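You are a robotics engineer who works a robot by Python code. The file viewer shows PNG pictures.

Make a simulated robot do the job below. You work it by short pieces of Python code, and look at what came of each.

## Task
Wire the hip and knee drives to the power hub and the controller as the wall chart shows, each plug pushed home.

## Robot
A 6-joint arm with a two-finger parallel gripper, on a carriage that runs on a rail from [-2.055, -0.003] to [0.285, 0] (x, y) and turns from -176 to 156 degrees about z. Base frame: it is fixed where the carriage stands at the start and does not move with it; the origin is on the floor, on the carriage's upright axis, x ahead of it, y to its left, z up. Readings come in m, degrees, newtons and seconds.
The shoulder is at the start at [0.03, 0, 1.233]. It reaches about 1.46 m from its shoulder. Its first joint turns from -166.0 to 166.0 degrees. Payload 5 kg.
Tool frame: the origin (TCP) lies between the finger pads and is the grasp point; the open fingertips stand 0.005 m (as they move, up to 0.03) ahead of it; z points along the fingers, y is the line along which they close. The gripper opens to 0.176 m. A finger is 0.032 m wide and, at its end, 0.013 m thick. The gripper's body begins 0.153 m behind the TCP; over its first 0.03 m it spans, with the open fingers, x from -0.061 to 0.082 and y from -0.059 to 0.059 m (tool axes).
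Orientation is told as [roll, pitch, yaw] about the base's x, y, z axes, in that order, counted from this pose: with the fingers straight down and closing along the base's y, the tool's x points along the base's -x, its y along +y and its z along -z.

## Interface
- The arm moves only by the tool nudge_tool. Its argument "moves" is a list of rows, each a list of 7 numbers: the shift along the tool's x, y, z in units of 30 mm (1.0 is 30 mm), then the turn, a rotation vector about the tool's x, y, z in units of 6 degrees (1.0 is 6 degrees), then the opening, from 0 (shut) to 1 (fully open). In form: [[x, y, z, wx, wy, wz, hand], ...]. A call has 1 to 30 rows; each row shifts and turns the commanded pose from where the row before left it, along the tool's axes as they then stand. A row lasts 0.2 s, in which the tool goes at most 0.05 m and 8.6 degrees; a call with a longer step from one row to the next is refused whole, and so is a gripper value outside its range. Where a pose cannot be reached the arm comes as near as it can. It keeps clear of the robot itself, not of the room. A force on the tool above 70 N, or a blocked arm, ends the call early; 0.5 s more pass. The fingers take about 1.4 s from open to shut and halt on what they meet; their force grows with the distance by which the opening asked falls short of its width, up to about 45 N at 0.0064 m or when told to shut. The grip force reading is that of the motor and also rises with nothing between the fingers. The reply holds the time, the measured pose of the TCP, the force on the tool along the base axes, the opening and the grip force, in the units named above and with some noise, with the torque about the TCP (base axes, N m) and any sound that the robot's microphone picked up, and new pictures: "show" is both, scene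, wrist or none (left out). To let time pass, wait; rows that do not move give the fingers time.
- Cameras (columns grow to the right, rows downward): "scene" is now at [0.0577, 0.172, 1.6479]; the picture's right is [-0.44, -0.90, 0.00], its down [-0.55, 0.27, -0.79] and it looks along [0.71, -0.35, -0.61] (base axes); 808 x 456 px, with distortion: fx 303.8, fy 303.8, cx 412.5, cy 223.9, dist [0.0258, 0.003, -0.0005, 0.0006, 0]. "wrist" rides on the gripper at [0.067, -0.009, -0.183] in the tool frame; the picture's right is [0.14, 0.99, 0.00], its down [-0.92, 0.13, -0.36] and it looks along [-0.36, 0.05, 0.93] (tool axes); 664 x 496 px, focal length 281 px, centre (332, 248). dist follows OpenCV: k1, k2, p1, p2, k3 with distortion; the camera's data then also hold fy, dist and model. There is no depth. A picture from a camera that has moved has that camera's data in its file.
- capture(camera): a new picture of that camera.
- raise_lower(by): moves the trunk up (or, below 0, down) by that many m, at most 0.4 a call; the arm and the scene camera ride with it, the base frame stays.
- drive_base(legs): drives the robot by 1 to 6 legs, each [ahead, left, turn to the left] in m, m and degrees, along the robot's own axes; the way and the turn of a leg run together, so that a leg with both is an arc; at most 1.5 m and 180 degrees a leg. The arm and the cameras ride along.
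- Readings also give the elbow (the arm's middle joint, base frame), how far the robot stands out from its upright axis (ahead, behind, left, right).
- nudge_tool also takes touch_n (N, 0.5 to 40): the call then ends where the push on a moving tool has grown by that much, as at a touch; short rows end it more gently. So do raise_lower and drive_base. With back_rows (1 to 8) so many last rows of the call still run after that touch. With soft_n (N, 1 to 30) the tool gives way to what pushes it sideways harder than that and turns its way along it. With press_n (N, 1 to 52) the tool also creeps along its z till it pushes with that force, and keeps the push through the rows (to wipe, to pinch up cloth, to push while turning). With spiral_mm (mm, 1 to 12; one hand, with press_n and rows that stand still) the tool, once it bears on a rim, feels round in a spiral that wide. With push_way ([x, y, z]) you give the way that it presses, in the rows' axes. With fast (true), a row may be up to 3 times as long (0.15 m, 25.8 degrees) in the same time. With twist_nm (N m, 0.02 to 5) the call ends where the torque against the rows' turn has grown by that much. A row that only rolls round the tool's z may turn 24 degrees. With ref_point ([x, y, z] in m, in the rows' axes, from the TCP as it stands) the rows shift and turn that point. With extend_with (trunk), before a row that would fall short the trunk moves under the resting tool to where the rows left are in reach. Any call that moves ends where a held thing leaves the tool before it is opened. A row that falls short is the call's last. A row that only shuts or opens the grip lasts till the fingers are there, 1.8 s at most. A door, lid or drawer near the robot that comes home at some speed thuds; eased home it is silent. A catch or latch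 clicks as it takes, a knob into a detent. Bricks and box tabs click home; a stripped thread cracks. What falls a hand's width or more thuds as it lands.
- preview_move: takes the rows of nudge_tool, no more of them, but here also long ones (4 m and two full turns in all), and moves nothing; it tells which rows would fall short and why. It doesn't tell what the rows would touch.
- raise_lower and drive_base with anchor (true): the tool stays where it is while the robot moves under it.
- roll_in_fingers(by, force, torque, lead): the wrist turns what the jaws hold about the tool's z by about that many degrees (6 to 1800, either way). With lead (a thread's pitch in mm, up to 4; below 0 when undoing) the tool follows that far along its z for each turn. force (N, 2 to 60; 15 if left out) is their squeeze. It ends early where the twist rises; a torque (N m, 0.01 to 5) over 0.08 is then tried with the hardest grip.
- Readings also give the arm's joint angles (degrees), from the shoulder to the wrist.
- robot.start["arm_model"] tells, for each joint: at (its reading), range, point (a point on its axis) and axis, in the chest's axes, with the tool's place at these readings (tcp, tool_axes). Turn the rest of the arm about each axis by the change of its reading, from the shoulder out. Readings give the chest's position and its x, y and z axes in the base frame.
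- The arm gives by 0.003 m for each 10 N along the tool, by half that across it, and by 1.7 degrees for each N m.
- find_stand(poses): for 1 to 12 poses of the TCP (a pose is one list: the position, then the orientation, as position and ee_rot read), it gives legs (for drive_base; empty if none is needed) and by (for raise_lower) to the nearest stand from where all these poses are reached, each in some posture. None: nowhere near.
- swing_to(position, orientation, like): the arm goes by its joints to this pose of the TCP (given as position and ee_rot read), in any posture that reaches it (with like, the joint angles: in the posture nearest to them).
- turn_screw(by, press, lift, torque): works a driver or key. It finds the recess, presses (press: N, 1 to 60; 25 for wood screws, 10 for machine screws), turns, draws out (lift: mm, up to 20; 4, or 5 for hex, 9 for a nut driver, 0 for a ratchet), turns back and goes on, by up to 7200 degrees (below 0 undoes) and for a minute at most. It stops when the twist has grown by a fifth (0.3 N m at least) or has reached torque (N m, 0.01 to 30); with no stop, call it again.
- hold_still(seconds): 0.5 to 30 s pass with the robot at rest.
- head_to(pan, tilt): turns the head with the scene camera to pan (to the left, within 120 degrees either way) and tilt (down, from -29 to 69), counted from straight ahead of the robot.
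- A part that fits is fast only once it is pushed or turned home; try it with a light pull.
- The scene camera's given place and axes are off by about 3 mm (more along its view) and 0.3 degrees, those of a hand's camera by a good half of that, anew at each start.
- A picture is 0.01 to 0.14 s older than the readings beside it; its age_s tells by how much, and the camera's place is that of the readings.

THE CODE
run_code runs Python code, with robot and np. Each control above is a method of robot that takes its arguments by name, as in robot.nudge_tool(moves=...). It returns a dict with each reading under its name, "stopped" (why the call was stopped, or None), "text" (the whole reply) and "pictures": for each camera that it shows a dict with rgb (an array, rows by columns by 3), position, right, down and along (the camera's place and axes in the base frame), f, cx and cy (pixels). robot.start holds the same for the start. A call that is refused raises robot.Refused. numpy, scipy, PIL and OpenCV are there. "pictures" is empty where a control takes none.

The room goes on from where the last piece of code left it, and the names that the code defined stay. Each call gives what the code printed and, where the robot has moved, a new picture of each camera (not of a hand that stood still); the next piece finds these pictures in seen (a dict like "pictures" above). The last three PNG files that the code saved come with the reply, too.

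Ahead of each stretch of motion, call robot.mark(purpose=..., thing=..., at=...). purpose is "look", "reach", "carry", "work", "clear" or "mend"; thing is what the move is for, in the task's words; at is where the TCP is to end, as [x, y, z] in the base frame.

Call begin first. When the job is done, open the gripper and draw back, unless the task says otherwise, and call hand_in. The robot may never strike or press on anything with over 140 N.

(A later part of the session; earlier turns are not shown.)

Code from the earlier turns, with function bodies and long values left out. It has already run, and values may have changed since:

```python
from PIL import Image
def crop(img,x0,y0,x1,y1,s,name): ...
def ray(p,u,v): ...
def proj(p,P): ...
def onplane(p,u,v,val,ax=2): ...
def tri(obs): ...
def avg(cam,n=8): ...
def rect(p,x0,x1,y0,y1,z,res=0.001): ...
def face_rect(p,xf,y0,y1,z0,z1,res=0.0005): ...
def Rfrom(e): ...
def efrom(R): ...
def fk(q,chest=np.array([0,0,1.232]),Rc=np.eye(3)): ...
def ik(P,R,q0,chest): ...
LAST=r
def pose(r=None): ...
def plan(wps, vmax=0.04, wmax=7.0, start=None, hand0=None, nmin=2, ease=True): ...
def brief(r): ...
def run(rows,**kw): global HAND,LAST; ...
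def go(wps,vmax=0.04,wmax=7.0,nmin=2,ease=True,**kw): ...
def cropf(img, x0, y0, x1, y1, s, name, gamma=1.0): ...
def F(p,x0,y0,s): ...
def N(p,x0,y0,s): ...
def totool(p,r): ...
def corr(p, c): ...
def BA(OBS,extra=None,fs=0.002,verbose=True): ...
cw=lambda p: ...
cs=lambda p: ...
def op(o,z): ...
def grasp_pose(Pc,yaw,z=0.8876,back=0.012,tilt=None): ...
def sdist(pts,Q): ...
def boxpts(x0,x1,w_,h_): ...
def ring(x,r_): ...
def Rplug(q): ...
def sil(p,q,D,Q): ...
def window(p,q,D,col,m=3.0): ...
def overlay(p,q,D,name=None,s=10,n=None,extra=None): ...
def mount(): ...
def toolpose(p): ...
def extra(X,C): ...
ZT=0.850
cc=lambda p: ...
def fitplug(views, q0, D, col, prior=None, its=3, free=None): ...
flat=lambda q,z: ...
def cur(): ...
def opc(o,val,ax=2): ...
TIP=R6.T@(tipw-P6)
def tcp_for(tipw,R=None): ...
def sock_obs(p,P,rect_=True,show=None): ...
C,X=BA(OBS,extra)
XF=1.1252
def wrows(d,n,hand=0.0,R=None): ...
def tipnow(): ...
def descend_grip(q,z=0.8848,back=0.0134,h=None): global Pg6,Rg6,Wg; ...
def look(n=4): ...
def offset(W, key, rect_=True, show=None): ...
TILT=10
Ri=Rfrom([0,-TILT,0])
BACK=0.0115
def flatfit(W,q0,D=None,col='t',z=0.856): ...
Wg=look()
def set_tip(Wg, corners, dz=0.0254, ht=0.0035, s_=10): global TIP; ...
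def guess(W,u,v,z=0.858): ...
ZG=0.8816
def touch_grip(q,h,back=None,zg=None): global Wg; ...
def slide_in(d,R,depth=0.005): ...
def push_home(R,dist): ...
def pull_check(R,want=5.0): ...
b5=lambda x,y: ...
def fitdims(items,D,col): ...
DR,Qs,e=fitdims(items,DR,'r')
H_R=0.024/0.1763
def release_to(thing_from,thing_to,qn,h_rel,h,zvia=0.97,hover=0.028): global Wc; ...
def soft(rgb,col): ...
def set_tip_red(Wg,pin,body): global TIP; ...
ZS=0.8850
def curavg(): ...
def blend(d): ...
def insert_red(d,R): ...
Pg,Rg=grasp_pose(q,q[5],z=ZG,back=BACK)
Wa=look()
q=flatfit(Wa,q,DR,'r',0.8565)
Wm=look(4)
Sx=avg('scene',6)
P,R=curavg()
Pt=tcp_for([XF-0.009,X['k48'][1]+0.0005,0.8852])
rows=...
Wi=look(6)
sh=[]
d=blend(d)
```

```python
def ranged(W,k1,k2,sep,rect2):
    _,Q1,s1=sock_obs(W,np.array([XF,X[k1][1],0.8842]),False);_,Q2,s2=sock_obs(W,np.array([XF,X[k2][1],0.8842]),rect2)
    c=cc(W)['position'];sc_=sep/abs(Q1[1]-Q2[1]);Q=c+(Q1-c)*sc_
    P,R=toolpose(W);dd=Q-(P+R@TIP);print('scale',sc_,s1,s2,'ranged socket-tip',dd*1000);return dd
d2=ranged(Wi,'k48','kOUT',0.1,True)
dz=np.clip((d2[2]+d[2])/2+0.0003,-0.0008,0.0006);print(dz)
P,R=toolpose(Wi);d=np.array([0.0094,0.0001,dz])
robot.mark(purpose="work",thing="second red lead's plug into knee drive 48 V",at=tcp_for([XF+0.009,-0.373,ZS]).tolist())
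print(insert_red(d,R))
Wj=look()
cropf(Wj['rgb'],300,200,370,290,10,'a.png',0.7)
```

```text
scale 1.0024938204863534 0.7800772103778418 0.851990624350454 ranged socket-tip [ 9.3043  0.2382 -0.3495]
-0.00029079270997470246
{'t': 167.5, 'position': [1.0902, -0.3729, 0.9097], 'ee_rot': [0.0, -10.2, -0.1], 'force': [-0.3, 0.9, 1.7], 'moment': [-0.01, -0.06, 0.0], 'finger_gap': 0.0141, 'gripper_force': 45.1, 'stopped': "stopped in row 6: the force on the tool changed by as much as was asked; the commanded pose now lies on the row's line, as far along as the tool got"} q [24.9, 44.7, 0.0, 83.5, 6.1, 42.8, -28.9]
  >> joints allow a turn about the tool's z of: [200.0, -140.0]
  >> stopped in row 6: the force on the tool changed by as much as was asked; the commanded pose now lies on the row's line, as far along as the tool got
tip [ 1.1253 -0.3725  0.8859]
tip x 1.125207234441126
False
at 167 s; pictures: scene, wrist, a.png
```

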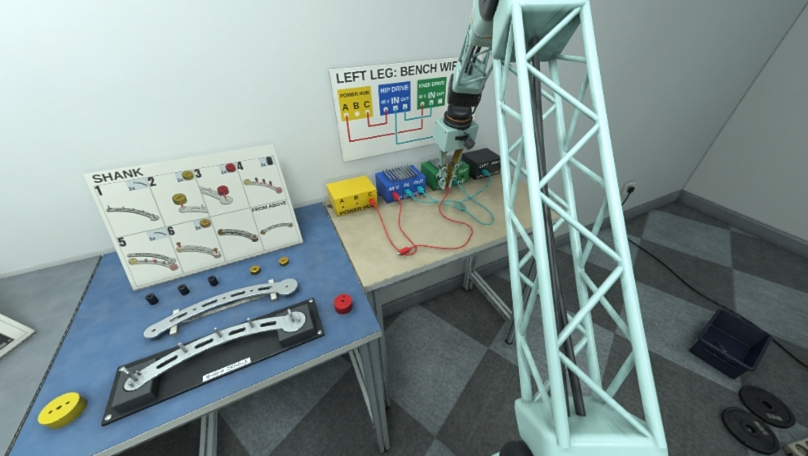

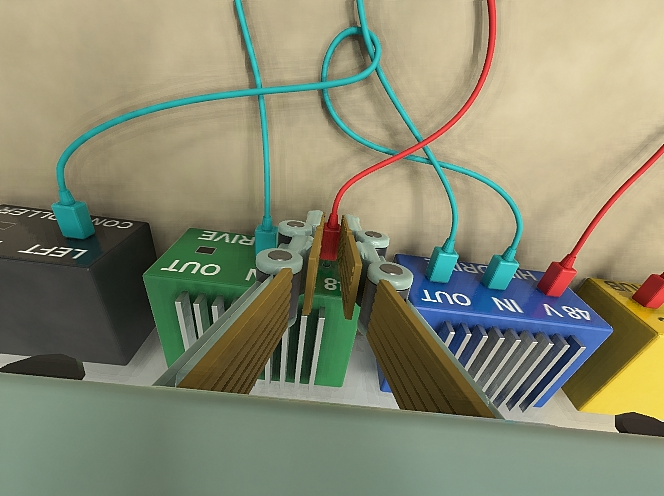

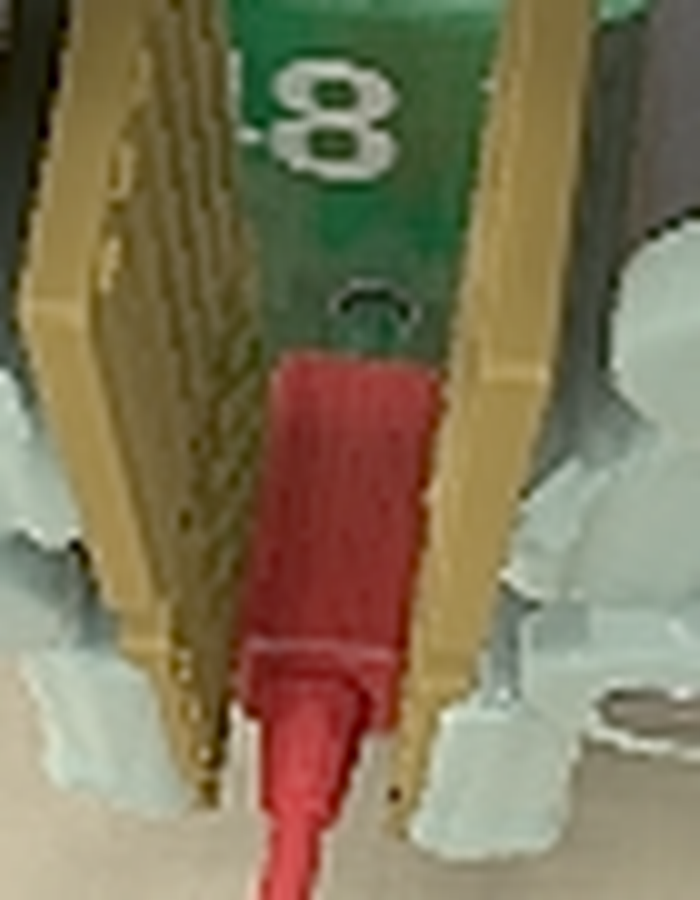

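```python
def raise_push(dz,dy=0.0):
    P,R=toolpose(Wj)
    run(wrows([0.0,dy,dz],1,R=R)+wrows([0.005,0,0],4,R=R),touch_n=10);t=tipnow();print(t)
    tx=(t[0]+LAST['position'][0]+(R@TIP)[0])/2;print('tip x',tx)
    if tx>1.127:
        t=push_home(R,1.134-tx+0.007+LAST['force'][0]*0.00035)
        if 'snap' in LAST['text']: pull_check(R,5.5)
raise_push(0.0012)
Wj=look()
cropf(Wj['rgb'],300,200,370,290,10,'a.png',0.7)
S9=avg('scene',8);S9['cam']=0
Image.fromarray(rect(cc(S9),0.75,1.2,-0.75,0.1,ZT+.008,0.0007)).save('b.png')
crop(S9['rgb'],380,225,440,270,16,'c.png')
```

```text
{'t': 168.7, 'position': [1.0925, -0.374, 0.9097], 'ee_rot': [0.1, -9.5, 0.0], 'force': [-4.9, 1.4, 1.8], 'moment': [0.04, 0.13, 0.03], 'finger_gap': 0.0141, 'gripper_force': 44.6, 'stopped': None} q [24.8, 45.1, 0.0, 82.5, 6.0, 43.9, -28.9]
  >> joints allow a turn about the tool's z of: [200.0, -140.0]
[ 1.1273 -0.374   0.8855]
tip x 1.127397862383467
{'t': 170.5, 'position': [1.1002, -0.3748, 0.9102], 'ee_rot': [0.3, -9.0, 0.0], 'force': [-22.3, 1.9, 2.3], 'moment': [0.1, 0.46, 0.01], 'finger_gap': 0.0141, 'gripper_force': 45.1, 'stopped': None} q [24.5, 45.9, 0.0, 80.6, 5.5, 45.7, -28.1]
  >> joints allow a turn about the tool's z of: [200.0, -140.0]
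  >> heard: snap
tip [ 1.1345 -0.3724  0.8848]
{'t': 172.0, 'position': [1.1005, -0.3729, 0.9107], 'ee_rot': [0.1, -10.1, 0.0], 'force': [4.7, 1.4, 0.3], 'moment': [0.03, -0.07, 0.03], 'finger_gap': 0.0141, 'gripper_force': 44.2, 'stopped': None} q [24.8, 45.3, 0.0, 82.1, 6.2, 43.7, -29.0]
  >> mean force: [4.6, 0.96, -0.27]
  >> joints allow a turn about the tool's z of: [200.0, -140.0]
tip before/after [ 1.1344 -0.3724  0.8848] [ 1.1345 -0.3741  0.8859]
at 172 s; pictures: scene, wrist, a.png, b.png, c.png
```

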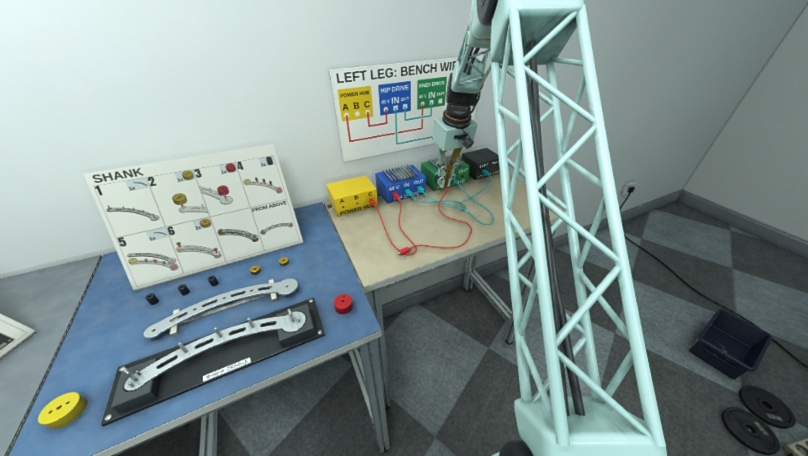

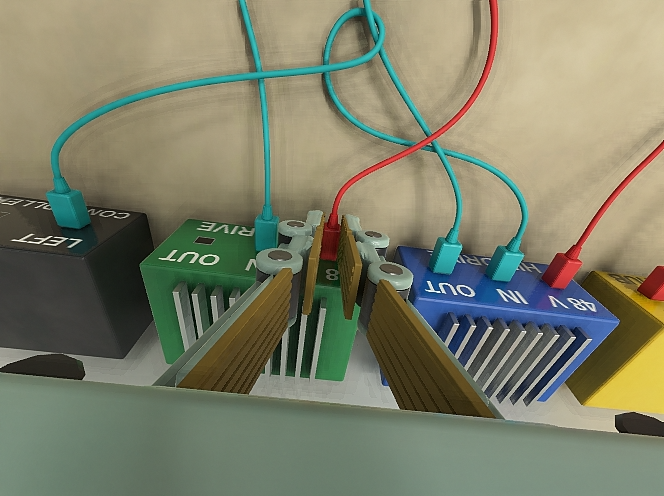

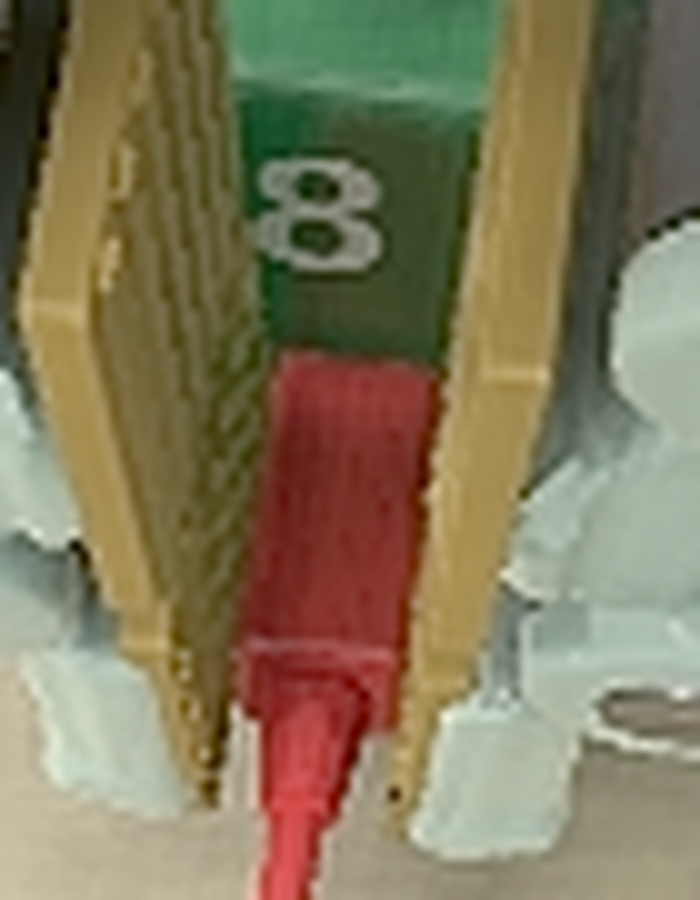

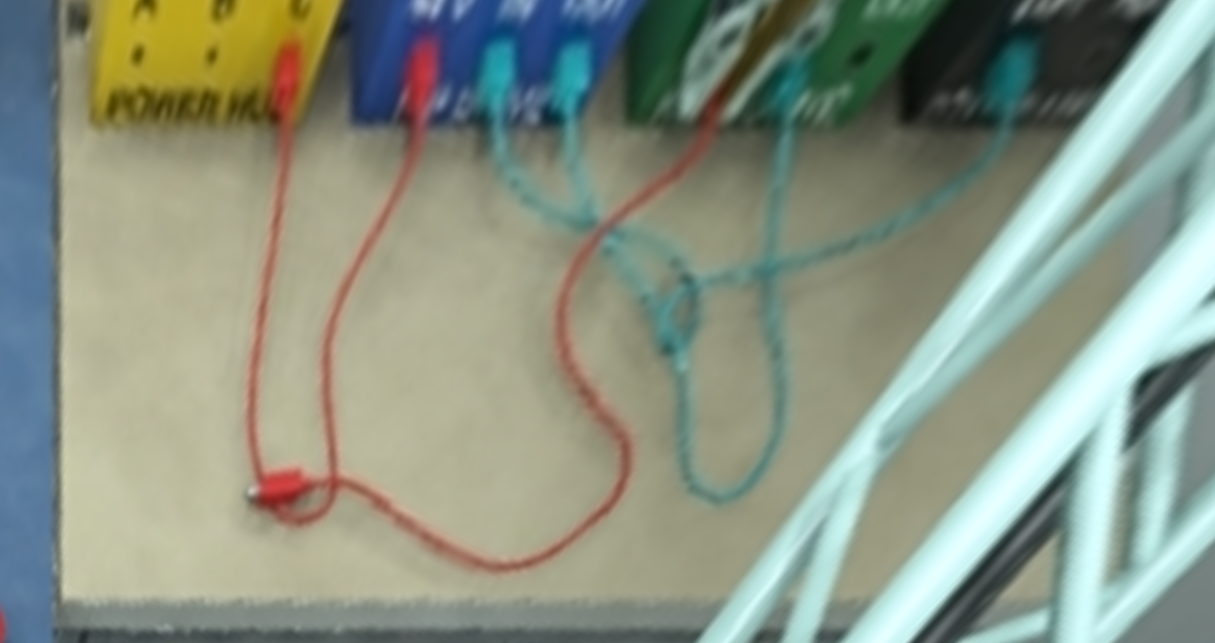

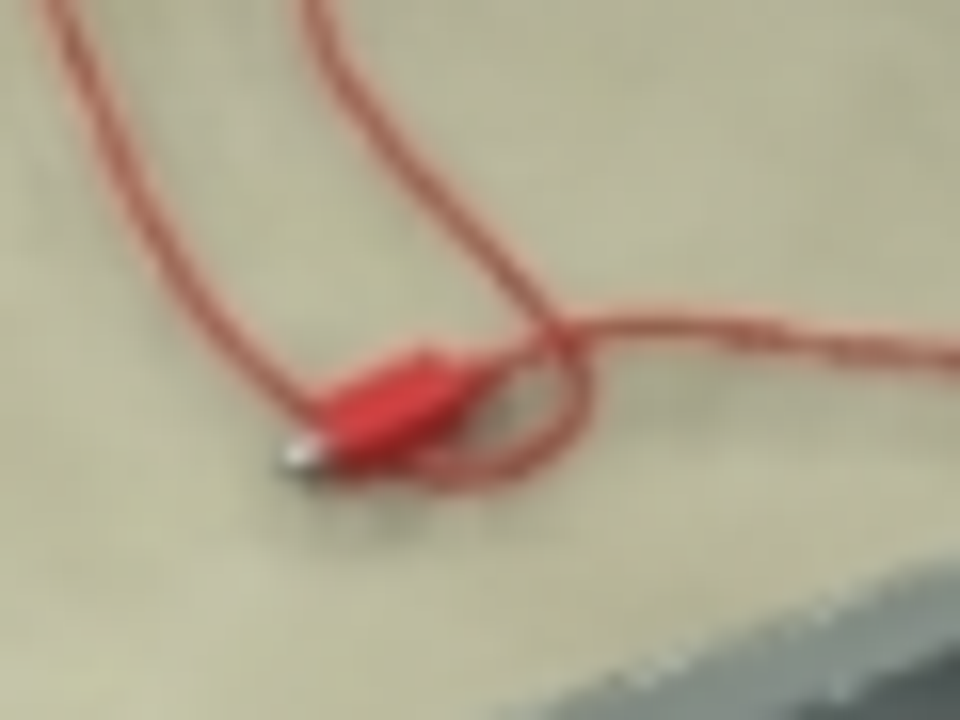

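```python
P,R=cur()
robot.mark(purpose="clear",thing="plug in knee drive 48 V",at=(P+[-0.018,0,0.035]).tolist())
run([[0,0,0,0,0,0,H_R]])
Wc=look(3);P,R=curavg()
robot.mark(purpose="reach",thing="second red lead's other plug",at=[0.862,-0.108,0.886])
run(plan([(P+[-0.018,0,0.035],Rfrom([0,-TILT,0]),H_R),([1.03,-0.29,0.965],Rfrom([0,-TILT,40]),H_R),([0.95,-0.17,0.955],Rfrom([0,-TILT,88]),H_R)],vmax=0.035,wmax=7.9,start=(P,R)))
Wm=look(8)
Sx=avg('scene',8);Sx['cam']=0
q0=np.array([0.858,-0.097,0.86,0,0,102])
overlay(cc(Wm),q0,DR,'a.png',n=50)
cropf(Wc['rgb'],285,195,425,305,5,'b.png',0.7)
```

```text
{'t': 173.2, 'position': [1.0999, -0.3737, 0.9103], 'ee_rot': [0.1, -10.2, 0.1], 'force': [0.1, 0.0, -0.2], 'moment': [-0.01, 0.01, 0.0], 'finger_gap': 0.0235, 'gripper_force': 0.1, 'stopped': None} q [24.8, 45.3, 0.0, 82.1, 6.4, 43.6, -29.2]
  >> mean force: [0.45, 0.61, 0.06]
  >> joints allow a turn about the tool's z of: [200.0, -140.0]
{'t': 177.0, 'position': [0.9481, -0.1699, 0.9562], 'ee_rot': [0.2, -9.8, 88.0], 'force': [0.2, -0.4, 1.0], 'moment': [0.02, 0.02, -0.01], 'finger_gap': 0.0235, 'gripper_force': 0.0, 'stopped': None} q [17.5, 32.8, 0.0, 102.2, 12.5, 48.5, -114.0]
  >> joints allow a turn about the tool's z of: [280.0, -50.0]
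at 177 s; pictures: scene, wrist, a.png, b.png
```

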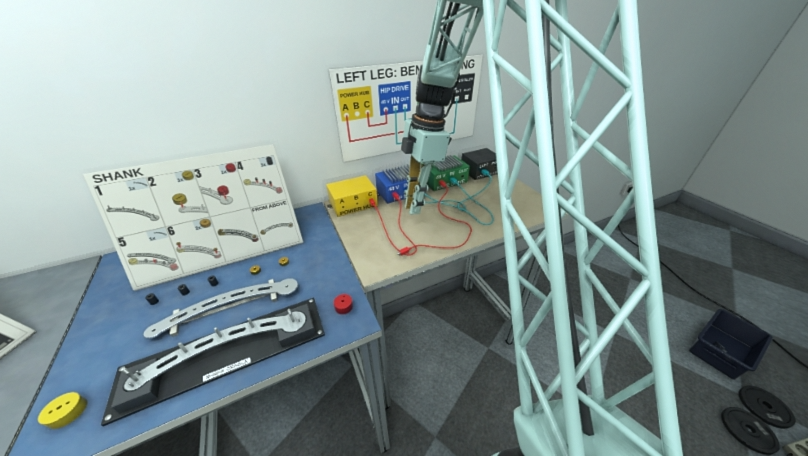

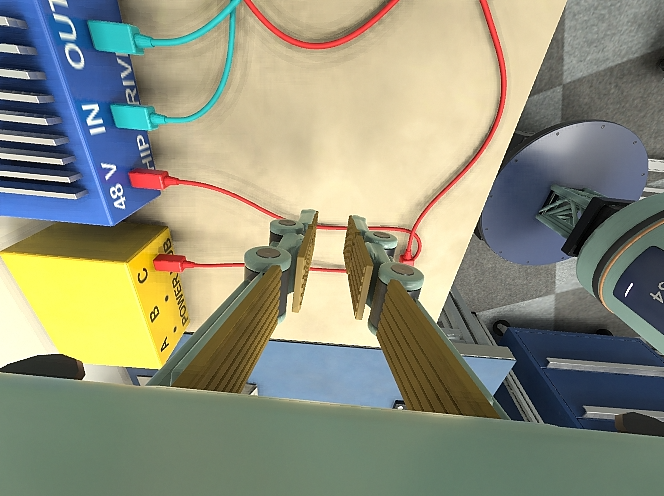

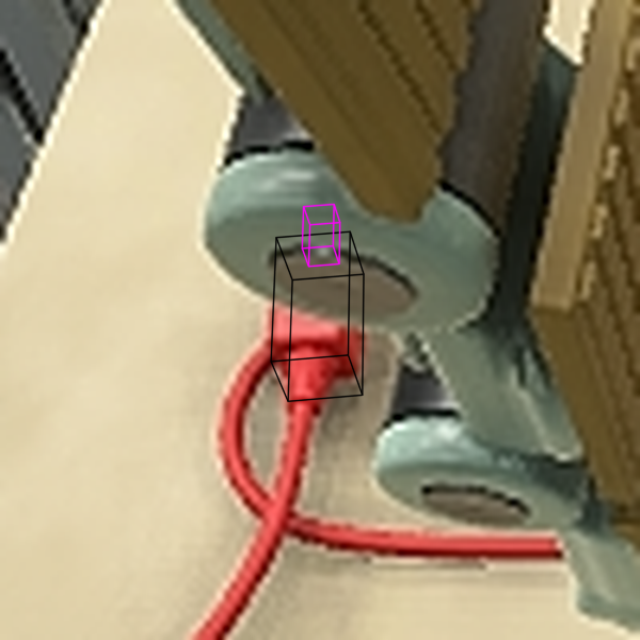

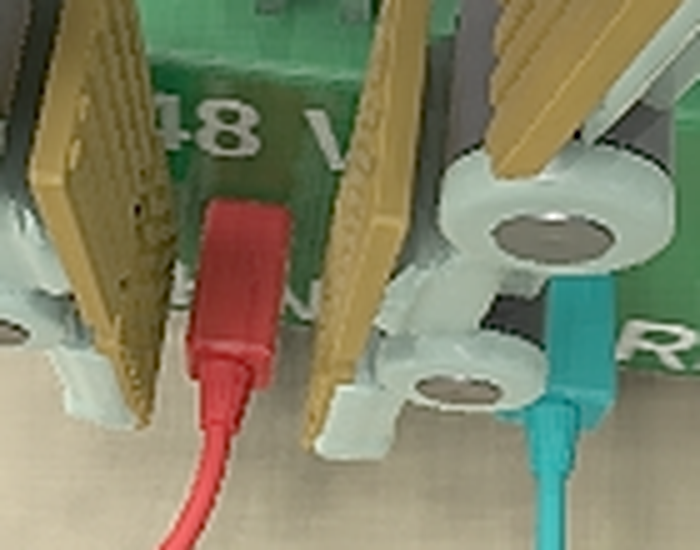

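```python
run(plan([([0.862,-0.118,0.938],Rfrom([0,-TILT,100]),H_R)],vmax=0.03,start=curavg()))
Wa=look(8);Sy=avg('scene',8);Sy['cam']=0
q,e=fitplug([cc(Wa)],[0.858,-0.095,0.861,0,0,102],DR,'r',(np.array([0.858,-0.095,0.861,0,0,102]),np.array([1,1,0.00002,0.05,0.05,100])),its=4);print(q,e)
overlay(cc(Wa),q,DR,'a.png',n=45)
cropf(Wa['rgb'],300,235,370,335,11,'b.png')
overlay(cc(Sx),q,DR,'c.png',n=14)
```

```text
{'t': 178.6, 'position': [0.8631, -0.1176, 0.9372], 'ee_rot': [0.2, -9.9, 99.8], 'force': [-0.1, -0.3, -0.5], 'moment': [0.03, 0.0, -0.01], 'finger_gap': 0.0235, 'gripper_force': 0.1, 'stopped': None} q [15.1, 28.4, 0.0, 114.5, 13.4, 42.2, -125.2]
  >> joints allow a turn about the tool's z of: [290.0, -40.0]
[ 0.8565 -0.0938  0.861  -0.0766 -0.0061 94.5527] 0.3106876981891295
at 179 s; pictures: scene, wrist, a.png, b.png, c.png
```

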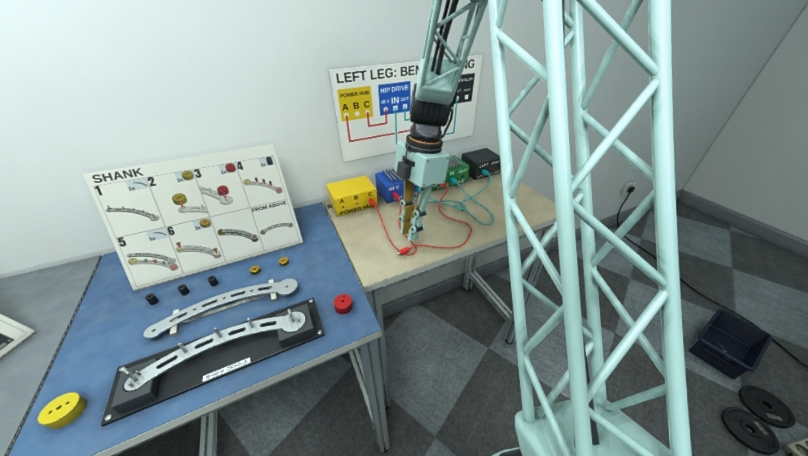

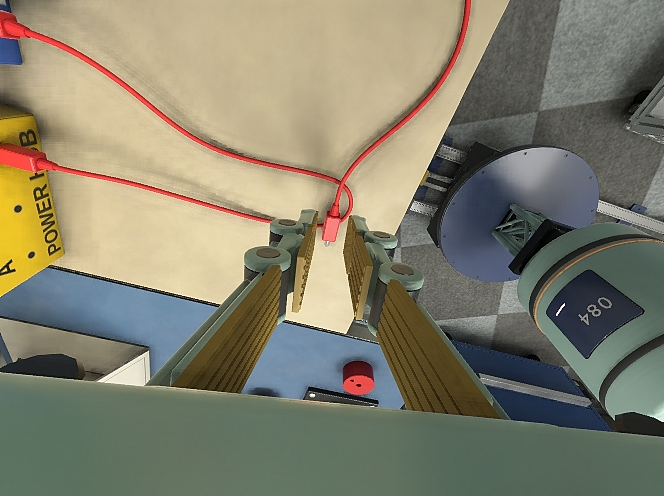

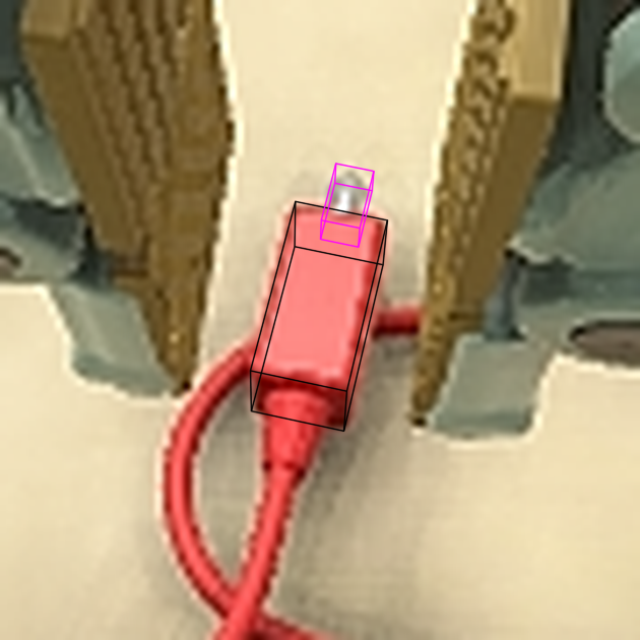

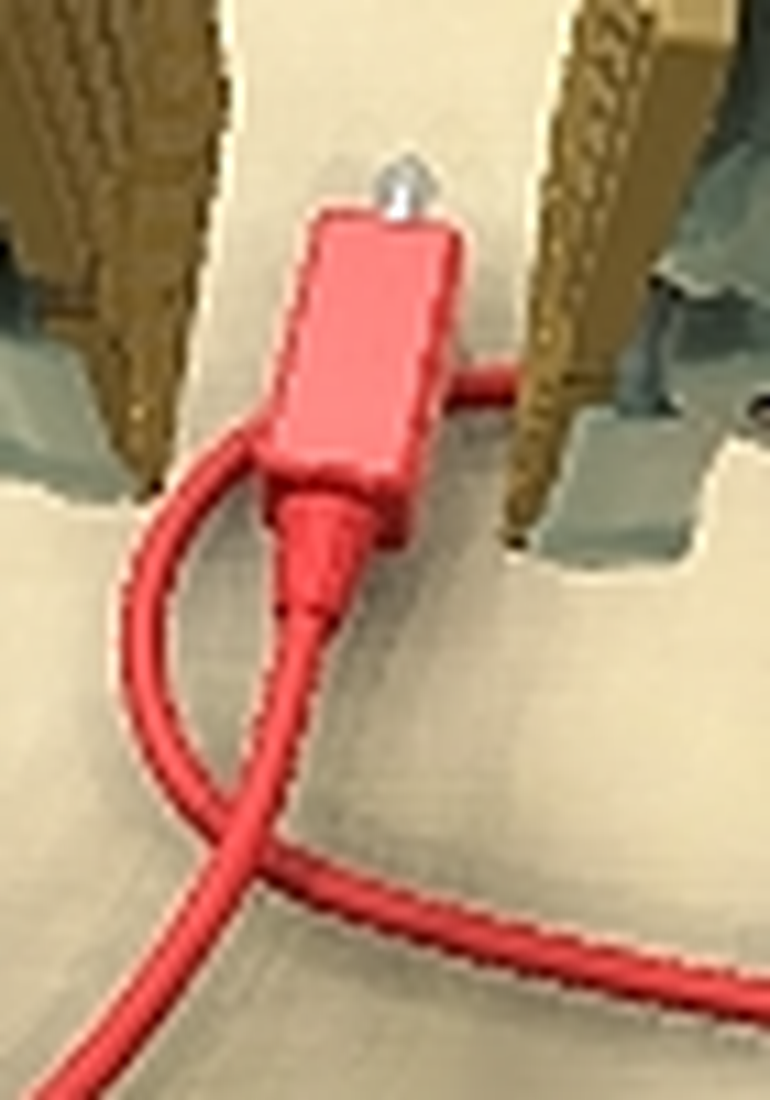

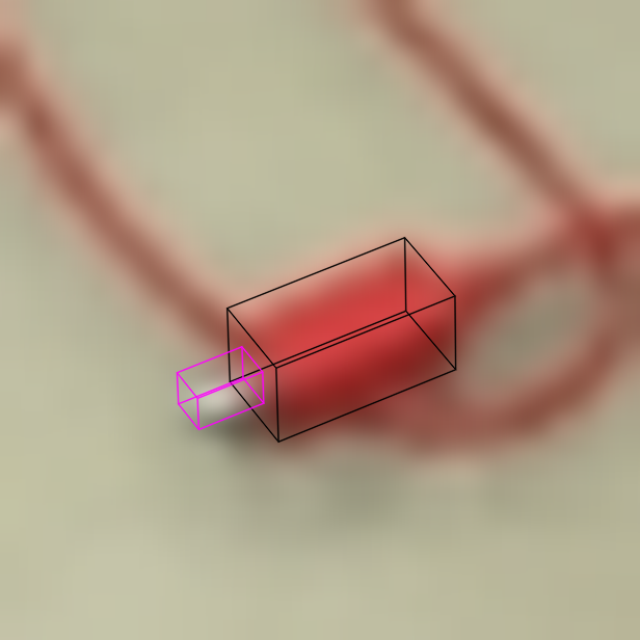

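```python
print(fitplug([cc(Wa),cc(Sx),cc(Sy)],q,DR,'r',(q,np.array([1,1,0.003,3,10,100]))))
Pg,Rg=grasp_pose(q,95.5,z=0.8853,back=BACK)
run(plan([(Pg+[0,0,0.015],Rg,H_R),(Pg,Rg,H_R)],vmax=0.008,start=curavg(),ease=False),touch_n=3)
Wp=look(6);print(curavg()[0],Pg)
cropf(Wp['rgb'],285,205,385,305,10,'a.png')
```

```text
(array([  0.8564,  -0.0939,   0.8605, -10.6763,  -2.6943,  93.8907]), np.float64(0.2739322302730278))
{'t': 181.2, 'position': [0.8568, -0.1061, 0.8851], 'ee_rot': [0.2, -10.6, 95.9], 'force': [-0.3, 0.5, -0.7], 'moment': [0.01, -0.01, 0.02], 'finger_gap': 0.0235, 'gripper_force': 0.0, 'stopped': None} q [14.6, 31.5, 0.0, 117.6, 16.8, 35.9, -124.5]
  >> joints allow a turn about the tool's z of: [290.0, -40.0]
[ 0.8572 -0.1056  0.8854] [ 0.8576 -0.1052  0.8853]
at 181 s; pictures: scene, wrist, a.png
```

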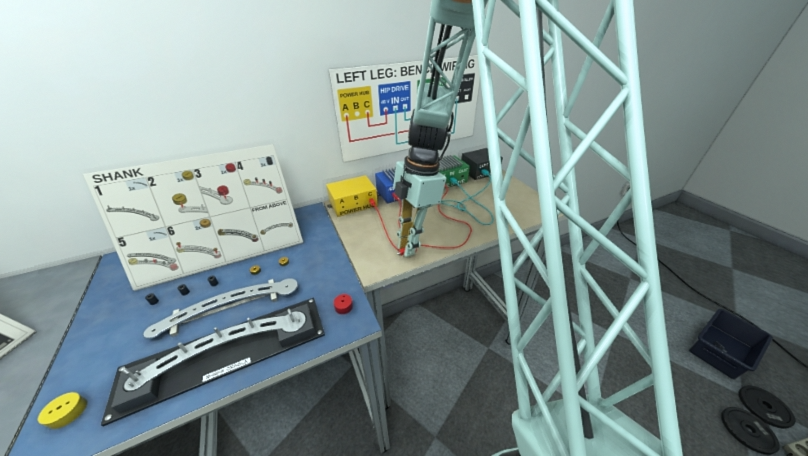

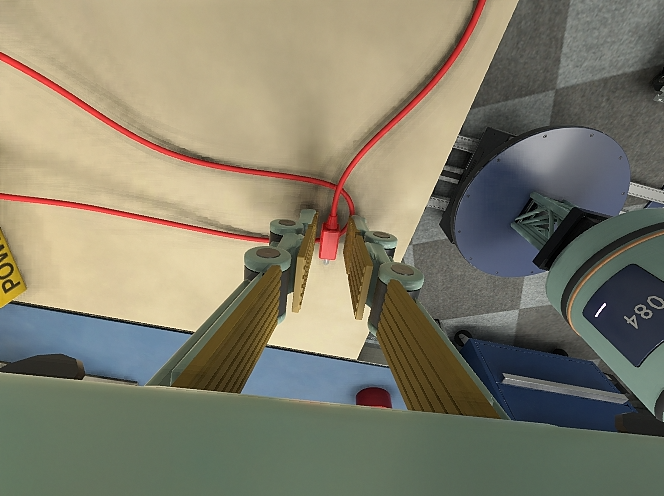

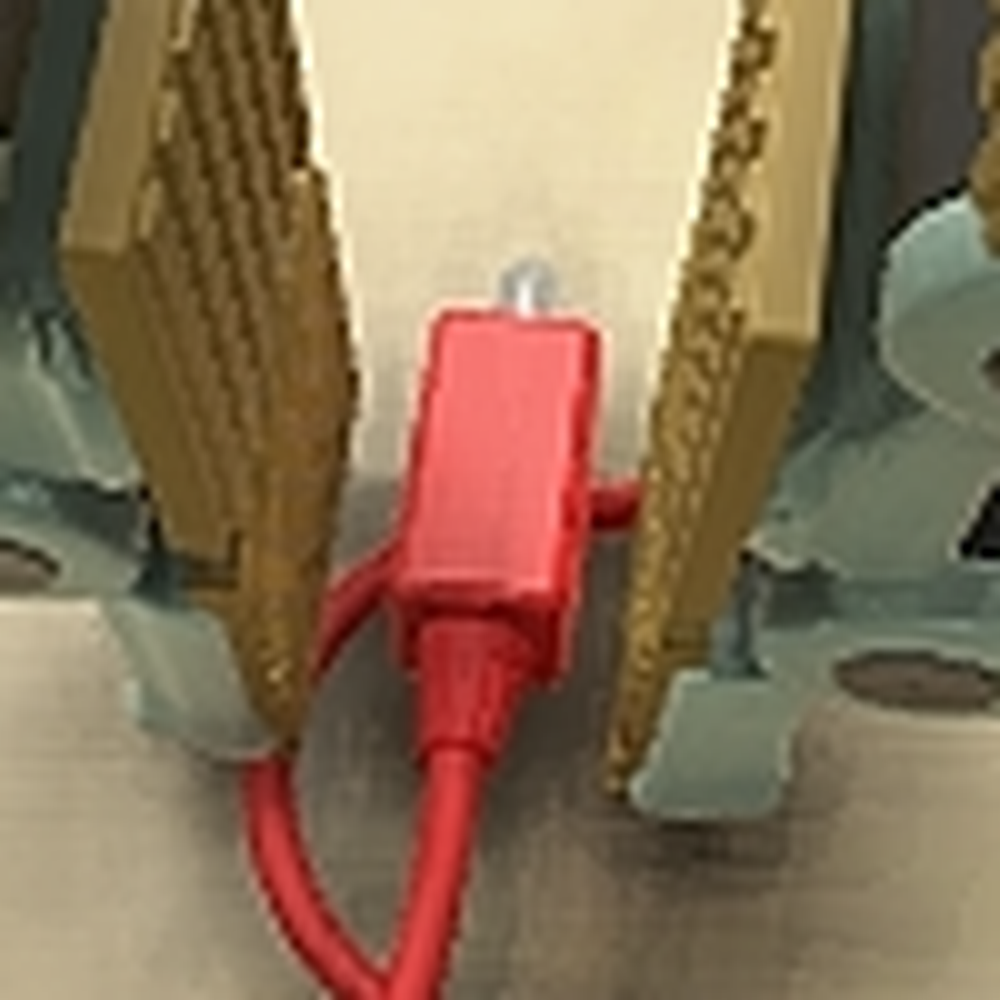

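```python
Wg_prev=Wg
run([[0,0,0,0,0,0,0.0]])
Wg=look(6)
im=np.hstack([np.array(Image.fromarray(np.ascontiguousarray(W['rgb'][::-1,::-1][220:295,310:355])).resize((45*14,75*14),Image.LANCZOS)) for W in (Wg_prev,Wg)])
Image.fromarray(im).save('b.png')
cropf(Wg['rgb'],285,205,385,305,10,'a.png')
```

```text
{'t': 181.9, 'position': [0.8568, -0.1061, 0.8852], 'ee_rot': [0.2, -10.4, 95.9], 'force': [0.0, 0.0, 0.7], 'moment': [-0.02, 0.01, -0.02], 'finger_gap': 0.0139, 'gripper_force': 44.6, 'stopped': None} q [14.6, 31.5, 0.0, 117.6, 16.8, 35.9, -124.5]
  >> mean force: [-0.01, -0.1, 0.08]
  >> joints allow a turn about the tool's z of: [290.0, -40.0]
at 182 s; pictures: scene, wrist, b.png, a.png
```

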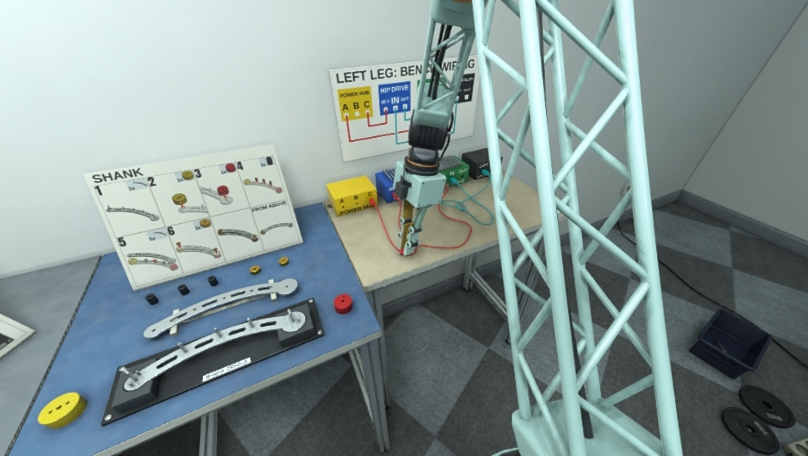

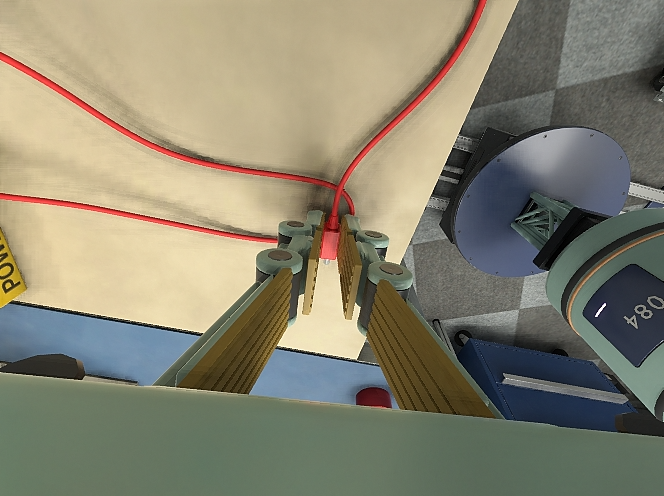

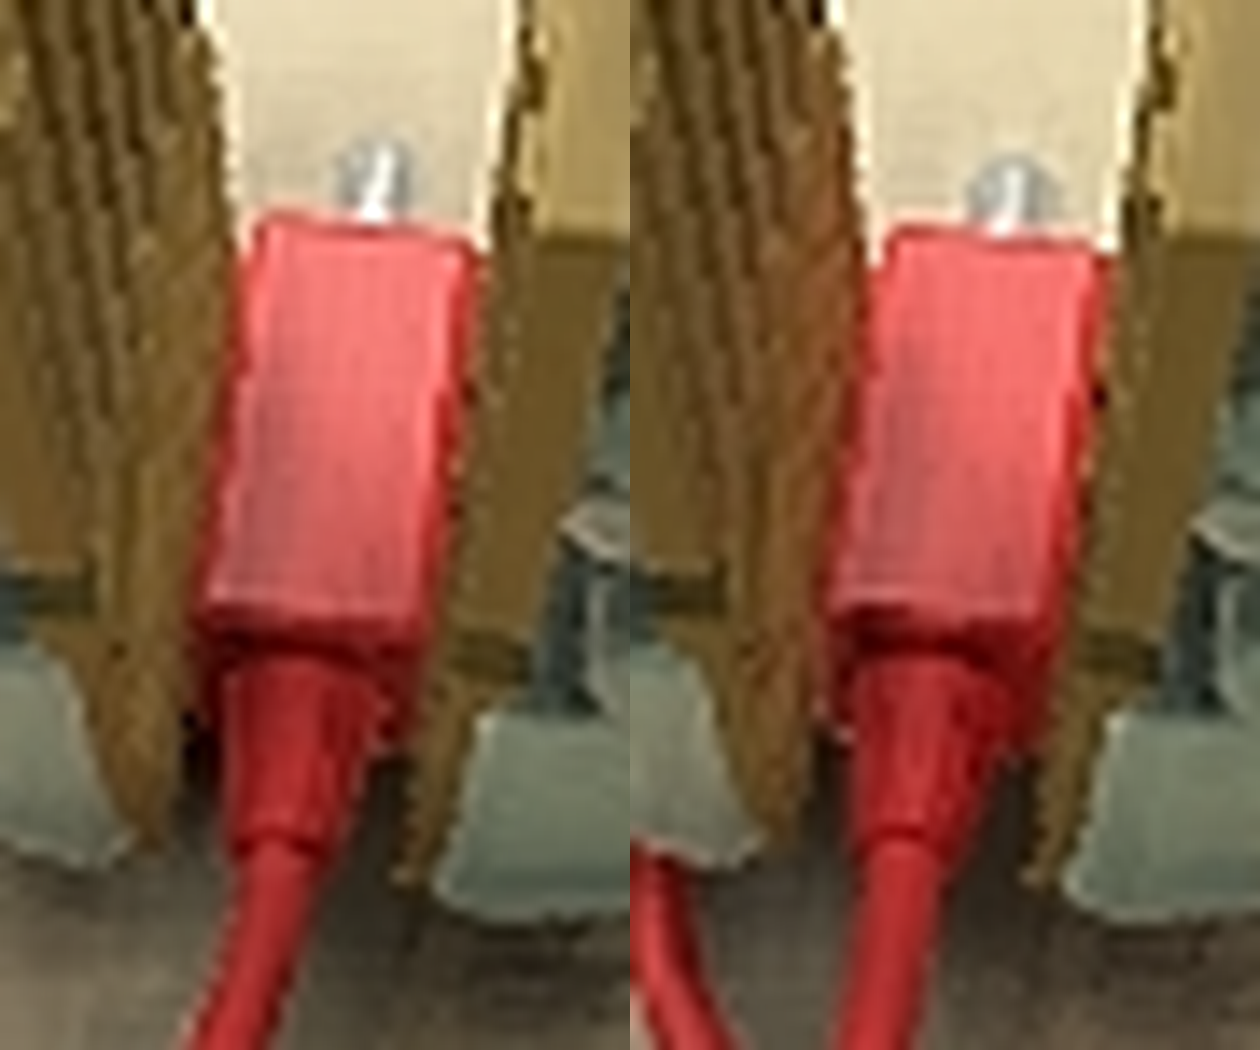

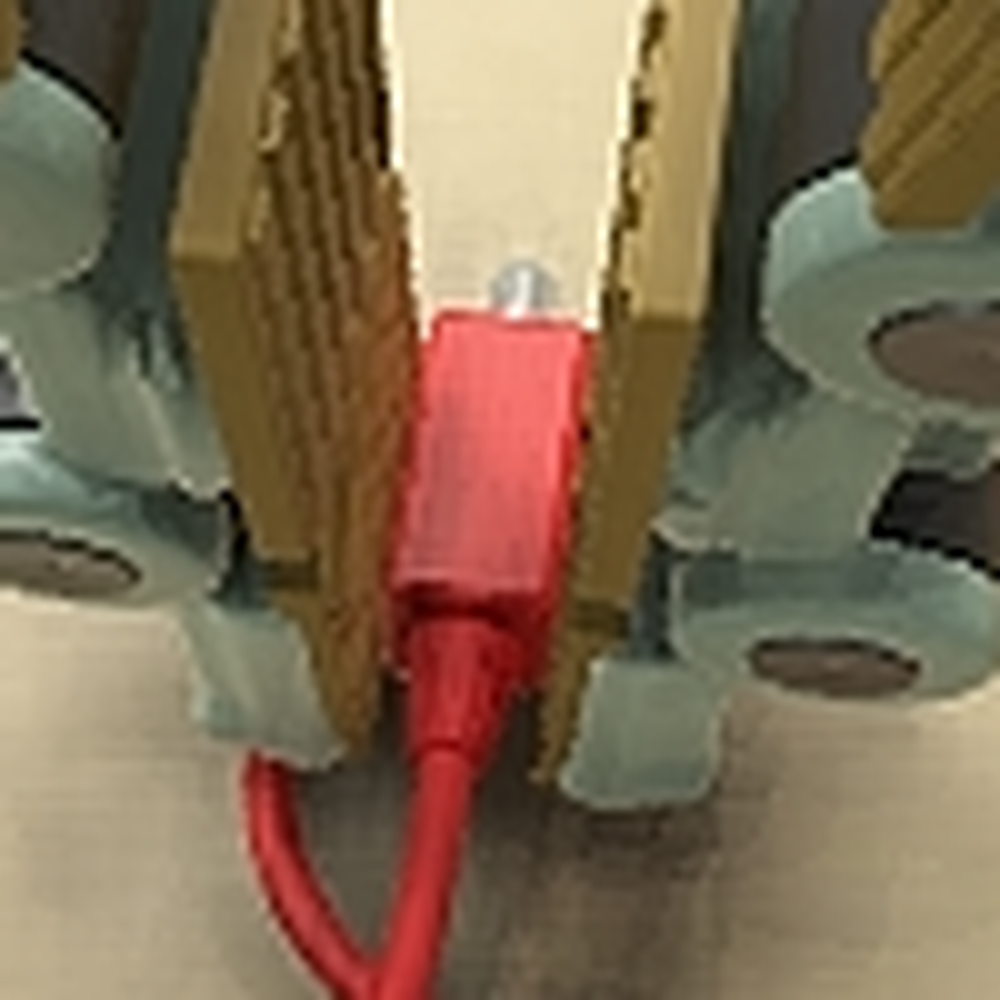

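```python
set_tip(Wg,[(521,259)],dz=0.026,ht=0.0024);t1=TIP.copy()
set_tip(Wg,[(432,307),(595,327)],dz=0.0255,ht=0.0062)
Ri2=Rfrom([0,-12.8,0]);ax=Ri2.T@np.array([1.,0,0])
TIP=TIP+ax*0.0095;TIP[1]=0.0003;print(TIP)
P,R=curavg()
Pt=tcp_for([XF-0.009,X['pA'][1],0.8857],Ri2)
robot.mark(purpose="carry",thing="second red lead's plug to power hub A",at=tcp_for([XF,X['pA'][1],ZS],Ri2).tolist())
rows=plan([(P+[0.004,0.002,0.035],Rfrom([0,-TILT,90]),0),([0.95,-0.05,0.95],Rfrom([0,-11,50]),0),([1.04,0.002,0.93],Rfrom([0,-12.5,10]),0),(Pt+[-0.01,-0.001,0.002],Ri2,0),(Pt,Ri2,0)],vmax=0.02,wmax=7,start=(P,R))
print(len(rows));run(rows)
Wi=look(6);sh=[]
d,o=offset(Wi,'pA',False,sh);d=blend(d)
cropf(Wi['rgb'],300,190,370,290,10,'a.png',0.8);Image.fromarray(sh[0]).save('b.png')
```

```text
TIP [-0.0289  0.0003  0.0318]
TIP [-0.0204 -0.      0.0297]
[-0.0296  0.0003  0.0318]
18
{'t': 186.0, 'position': [1.0809, 0.0107, 0.9101], 'ee_rot': [-0.1, -12.8, -0.1], 'force': [-0.8, -0.1, -0.3], 'moment': [0.01, -0.06, 0.03], 'finger_gap': 0.0139, 'gripper_force': 44.4, 'stopped': None} q [-0.8, 37.2, 0.0, 100.5, -0.6, 29.4, 1.4]
  >> joints allow a turn about the tool's z of: [170.0, -170.0]
tool [1.0803 0.0101 0.9105] [ -0.1539 -12.8128  -0.0237] tip [1.1163 0.0103 0.8861] socket [1.1252 0.0106 0.8845] 0.92 socket-tip mm [ 8.9462  0.2861 -1.5856]
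vis -0.0011108615880869976 read -0.0009718293483487184 -> [ 8.6495  0.2861 -1.0413]
at 186 s; pictures: scene, wrist, a.png, b.png
```

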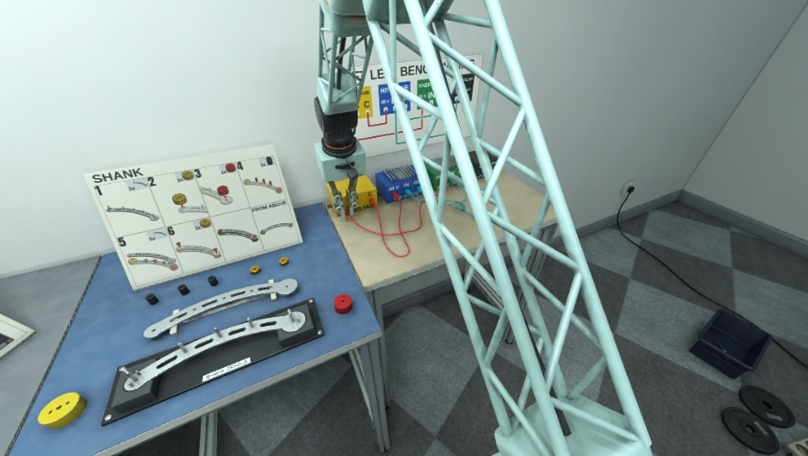

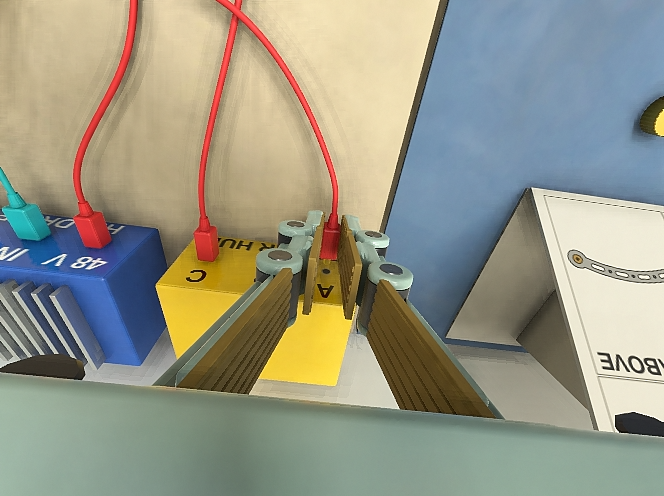

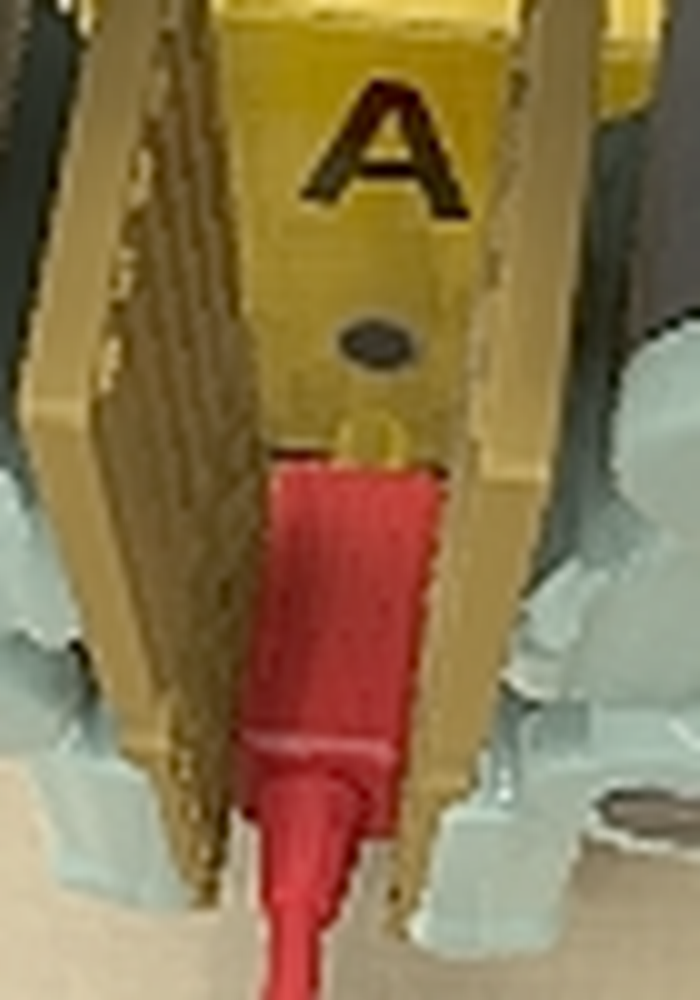

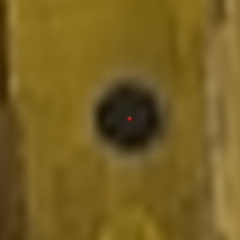

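```python
P,R=toolpose(Wi);d=np.array([0.0087,0.0002,-0.0001])
robot.mark(purpose="work",thing="second red lead's plug into power hub A",at=tcp_for([XF+0.009,0.0106,ZS],Ri2).tolist())
print(insert_red(d,R))
Wj=look()
cropf(Wj['rgb'],300,200,370,290,10,'a.png',0.7)
```

```text
{'t': 188.2, 'position': [1.0917, 0.0127, 0.9103], 'ee_rot': [0.0, -12.7, -0.1], 'force': [-0.8, 1.1, -0.3], 'moment': [0.05, 0.1, 0.11], 'finger_gap': 0.0139, 'gripper_force': 45.0, 'stopped': "stopped in row 7: the force on the tool changed by as much as was asked; the commanded pose now lies on the row's line, as far along as the tool got"} q [-0.8, 38.1, 0.0, 98.7, -0.4, 30.7, 1.2]
  >> joints allow a turn about the tool's z of: [170.0, -170.0]
  >> stopped in row 7: the force on the tool changed by as much as was asked; the commanded pose now lies on the row's line, as far along as the tool got
tip [1.1279 0.0129 0.8857]
tip x 1.1277640816545267
{'t': 190.3, 'position': [1.0995, 0.0113, 0.9098], 'ee_rot': [-0.1, -11.7, -0.2], 'force': [-20.2, 0.5, -0.7], 'moment': [-0.02, 0.43, 0.0], 'finger_gap': 0.0139, 'gripper_force': 44.1, 'stopped': None} q [-0.9, 38.8, 0.0, 96.9, -0.6, 32.5, 1.4]
  >> joints allow a turn about the tool's z of: [170.0, -170.0]
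  >> heard: snap
tip [1.1344 0.0129 0.8847]
{'t': 191.9, 'position': [1.0977, 0.0108, 0.9096], 'ee_rot': [-0.2, -13.1, 0.0], 'force': [5.2, 0.6, -3.5], 'moment': [0.02, -0.18, 0.01], 'finger_gap': 0.0139, 'gripper_force': 44.3, 'stopped': None} q [-0.9, 38.3, 0.0, 98.2, -0.5, 30.4, 1.3]
  >> mean force: [5.83, 0.64, -3.43]
  >> joints allow a turn about the tool's z of: [170.0, -170.0]
tip before/after [1.1344 0.0129 0.8847] [1.1341 0.0126 0.8855]
True
at 192 s; pictures: scene, wrist, a.png
```

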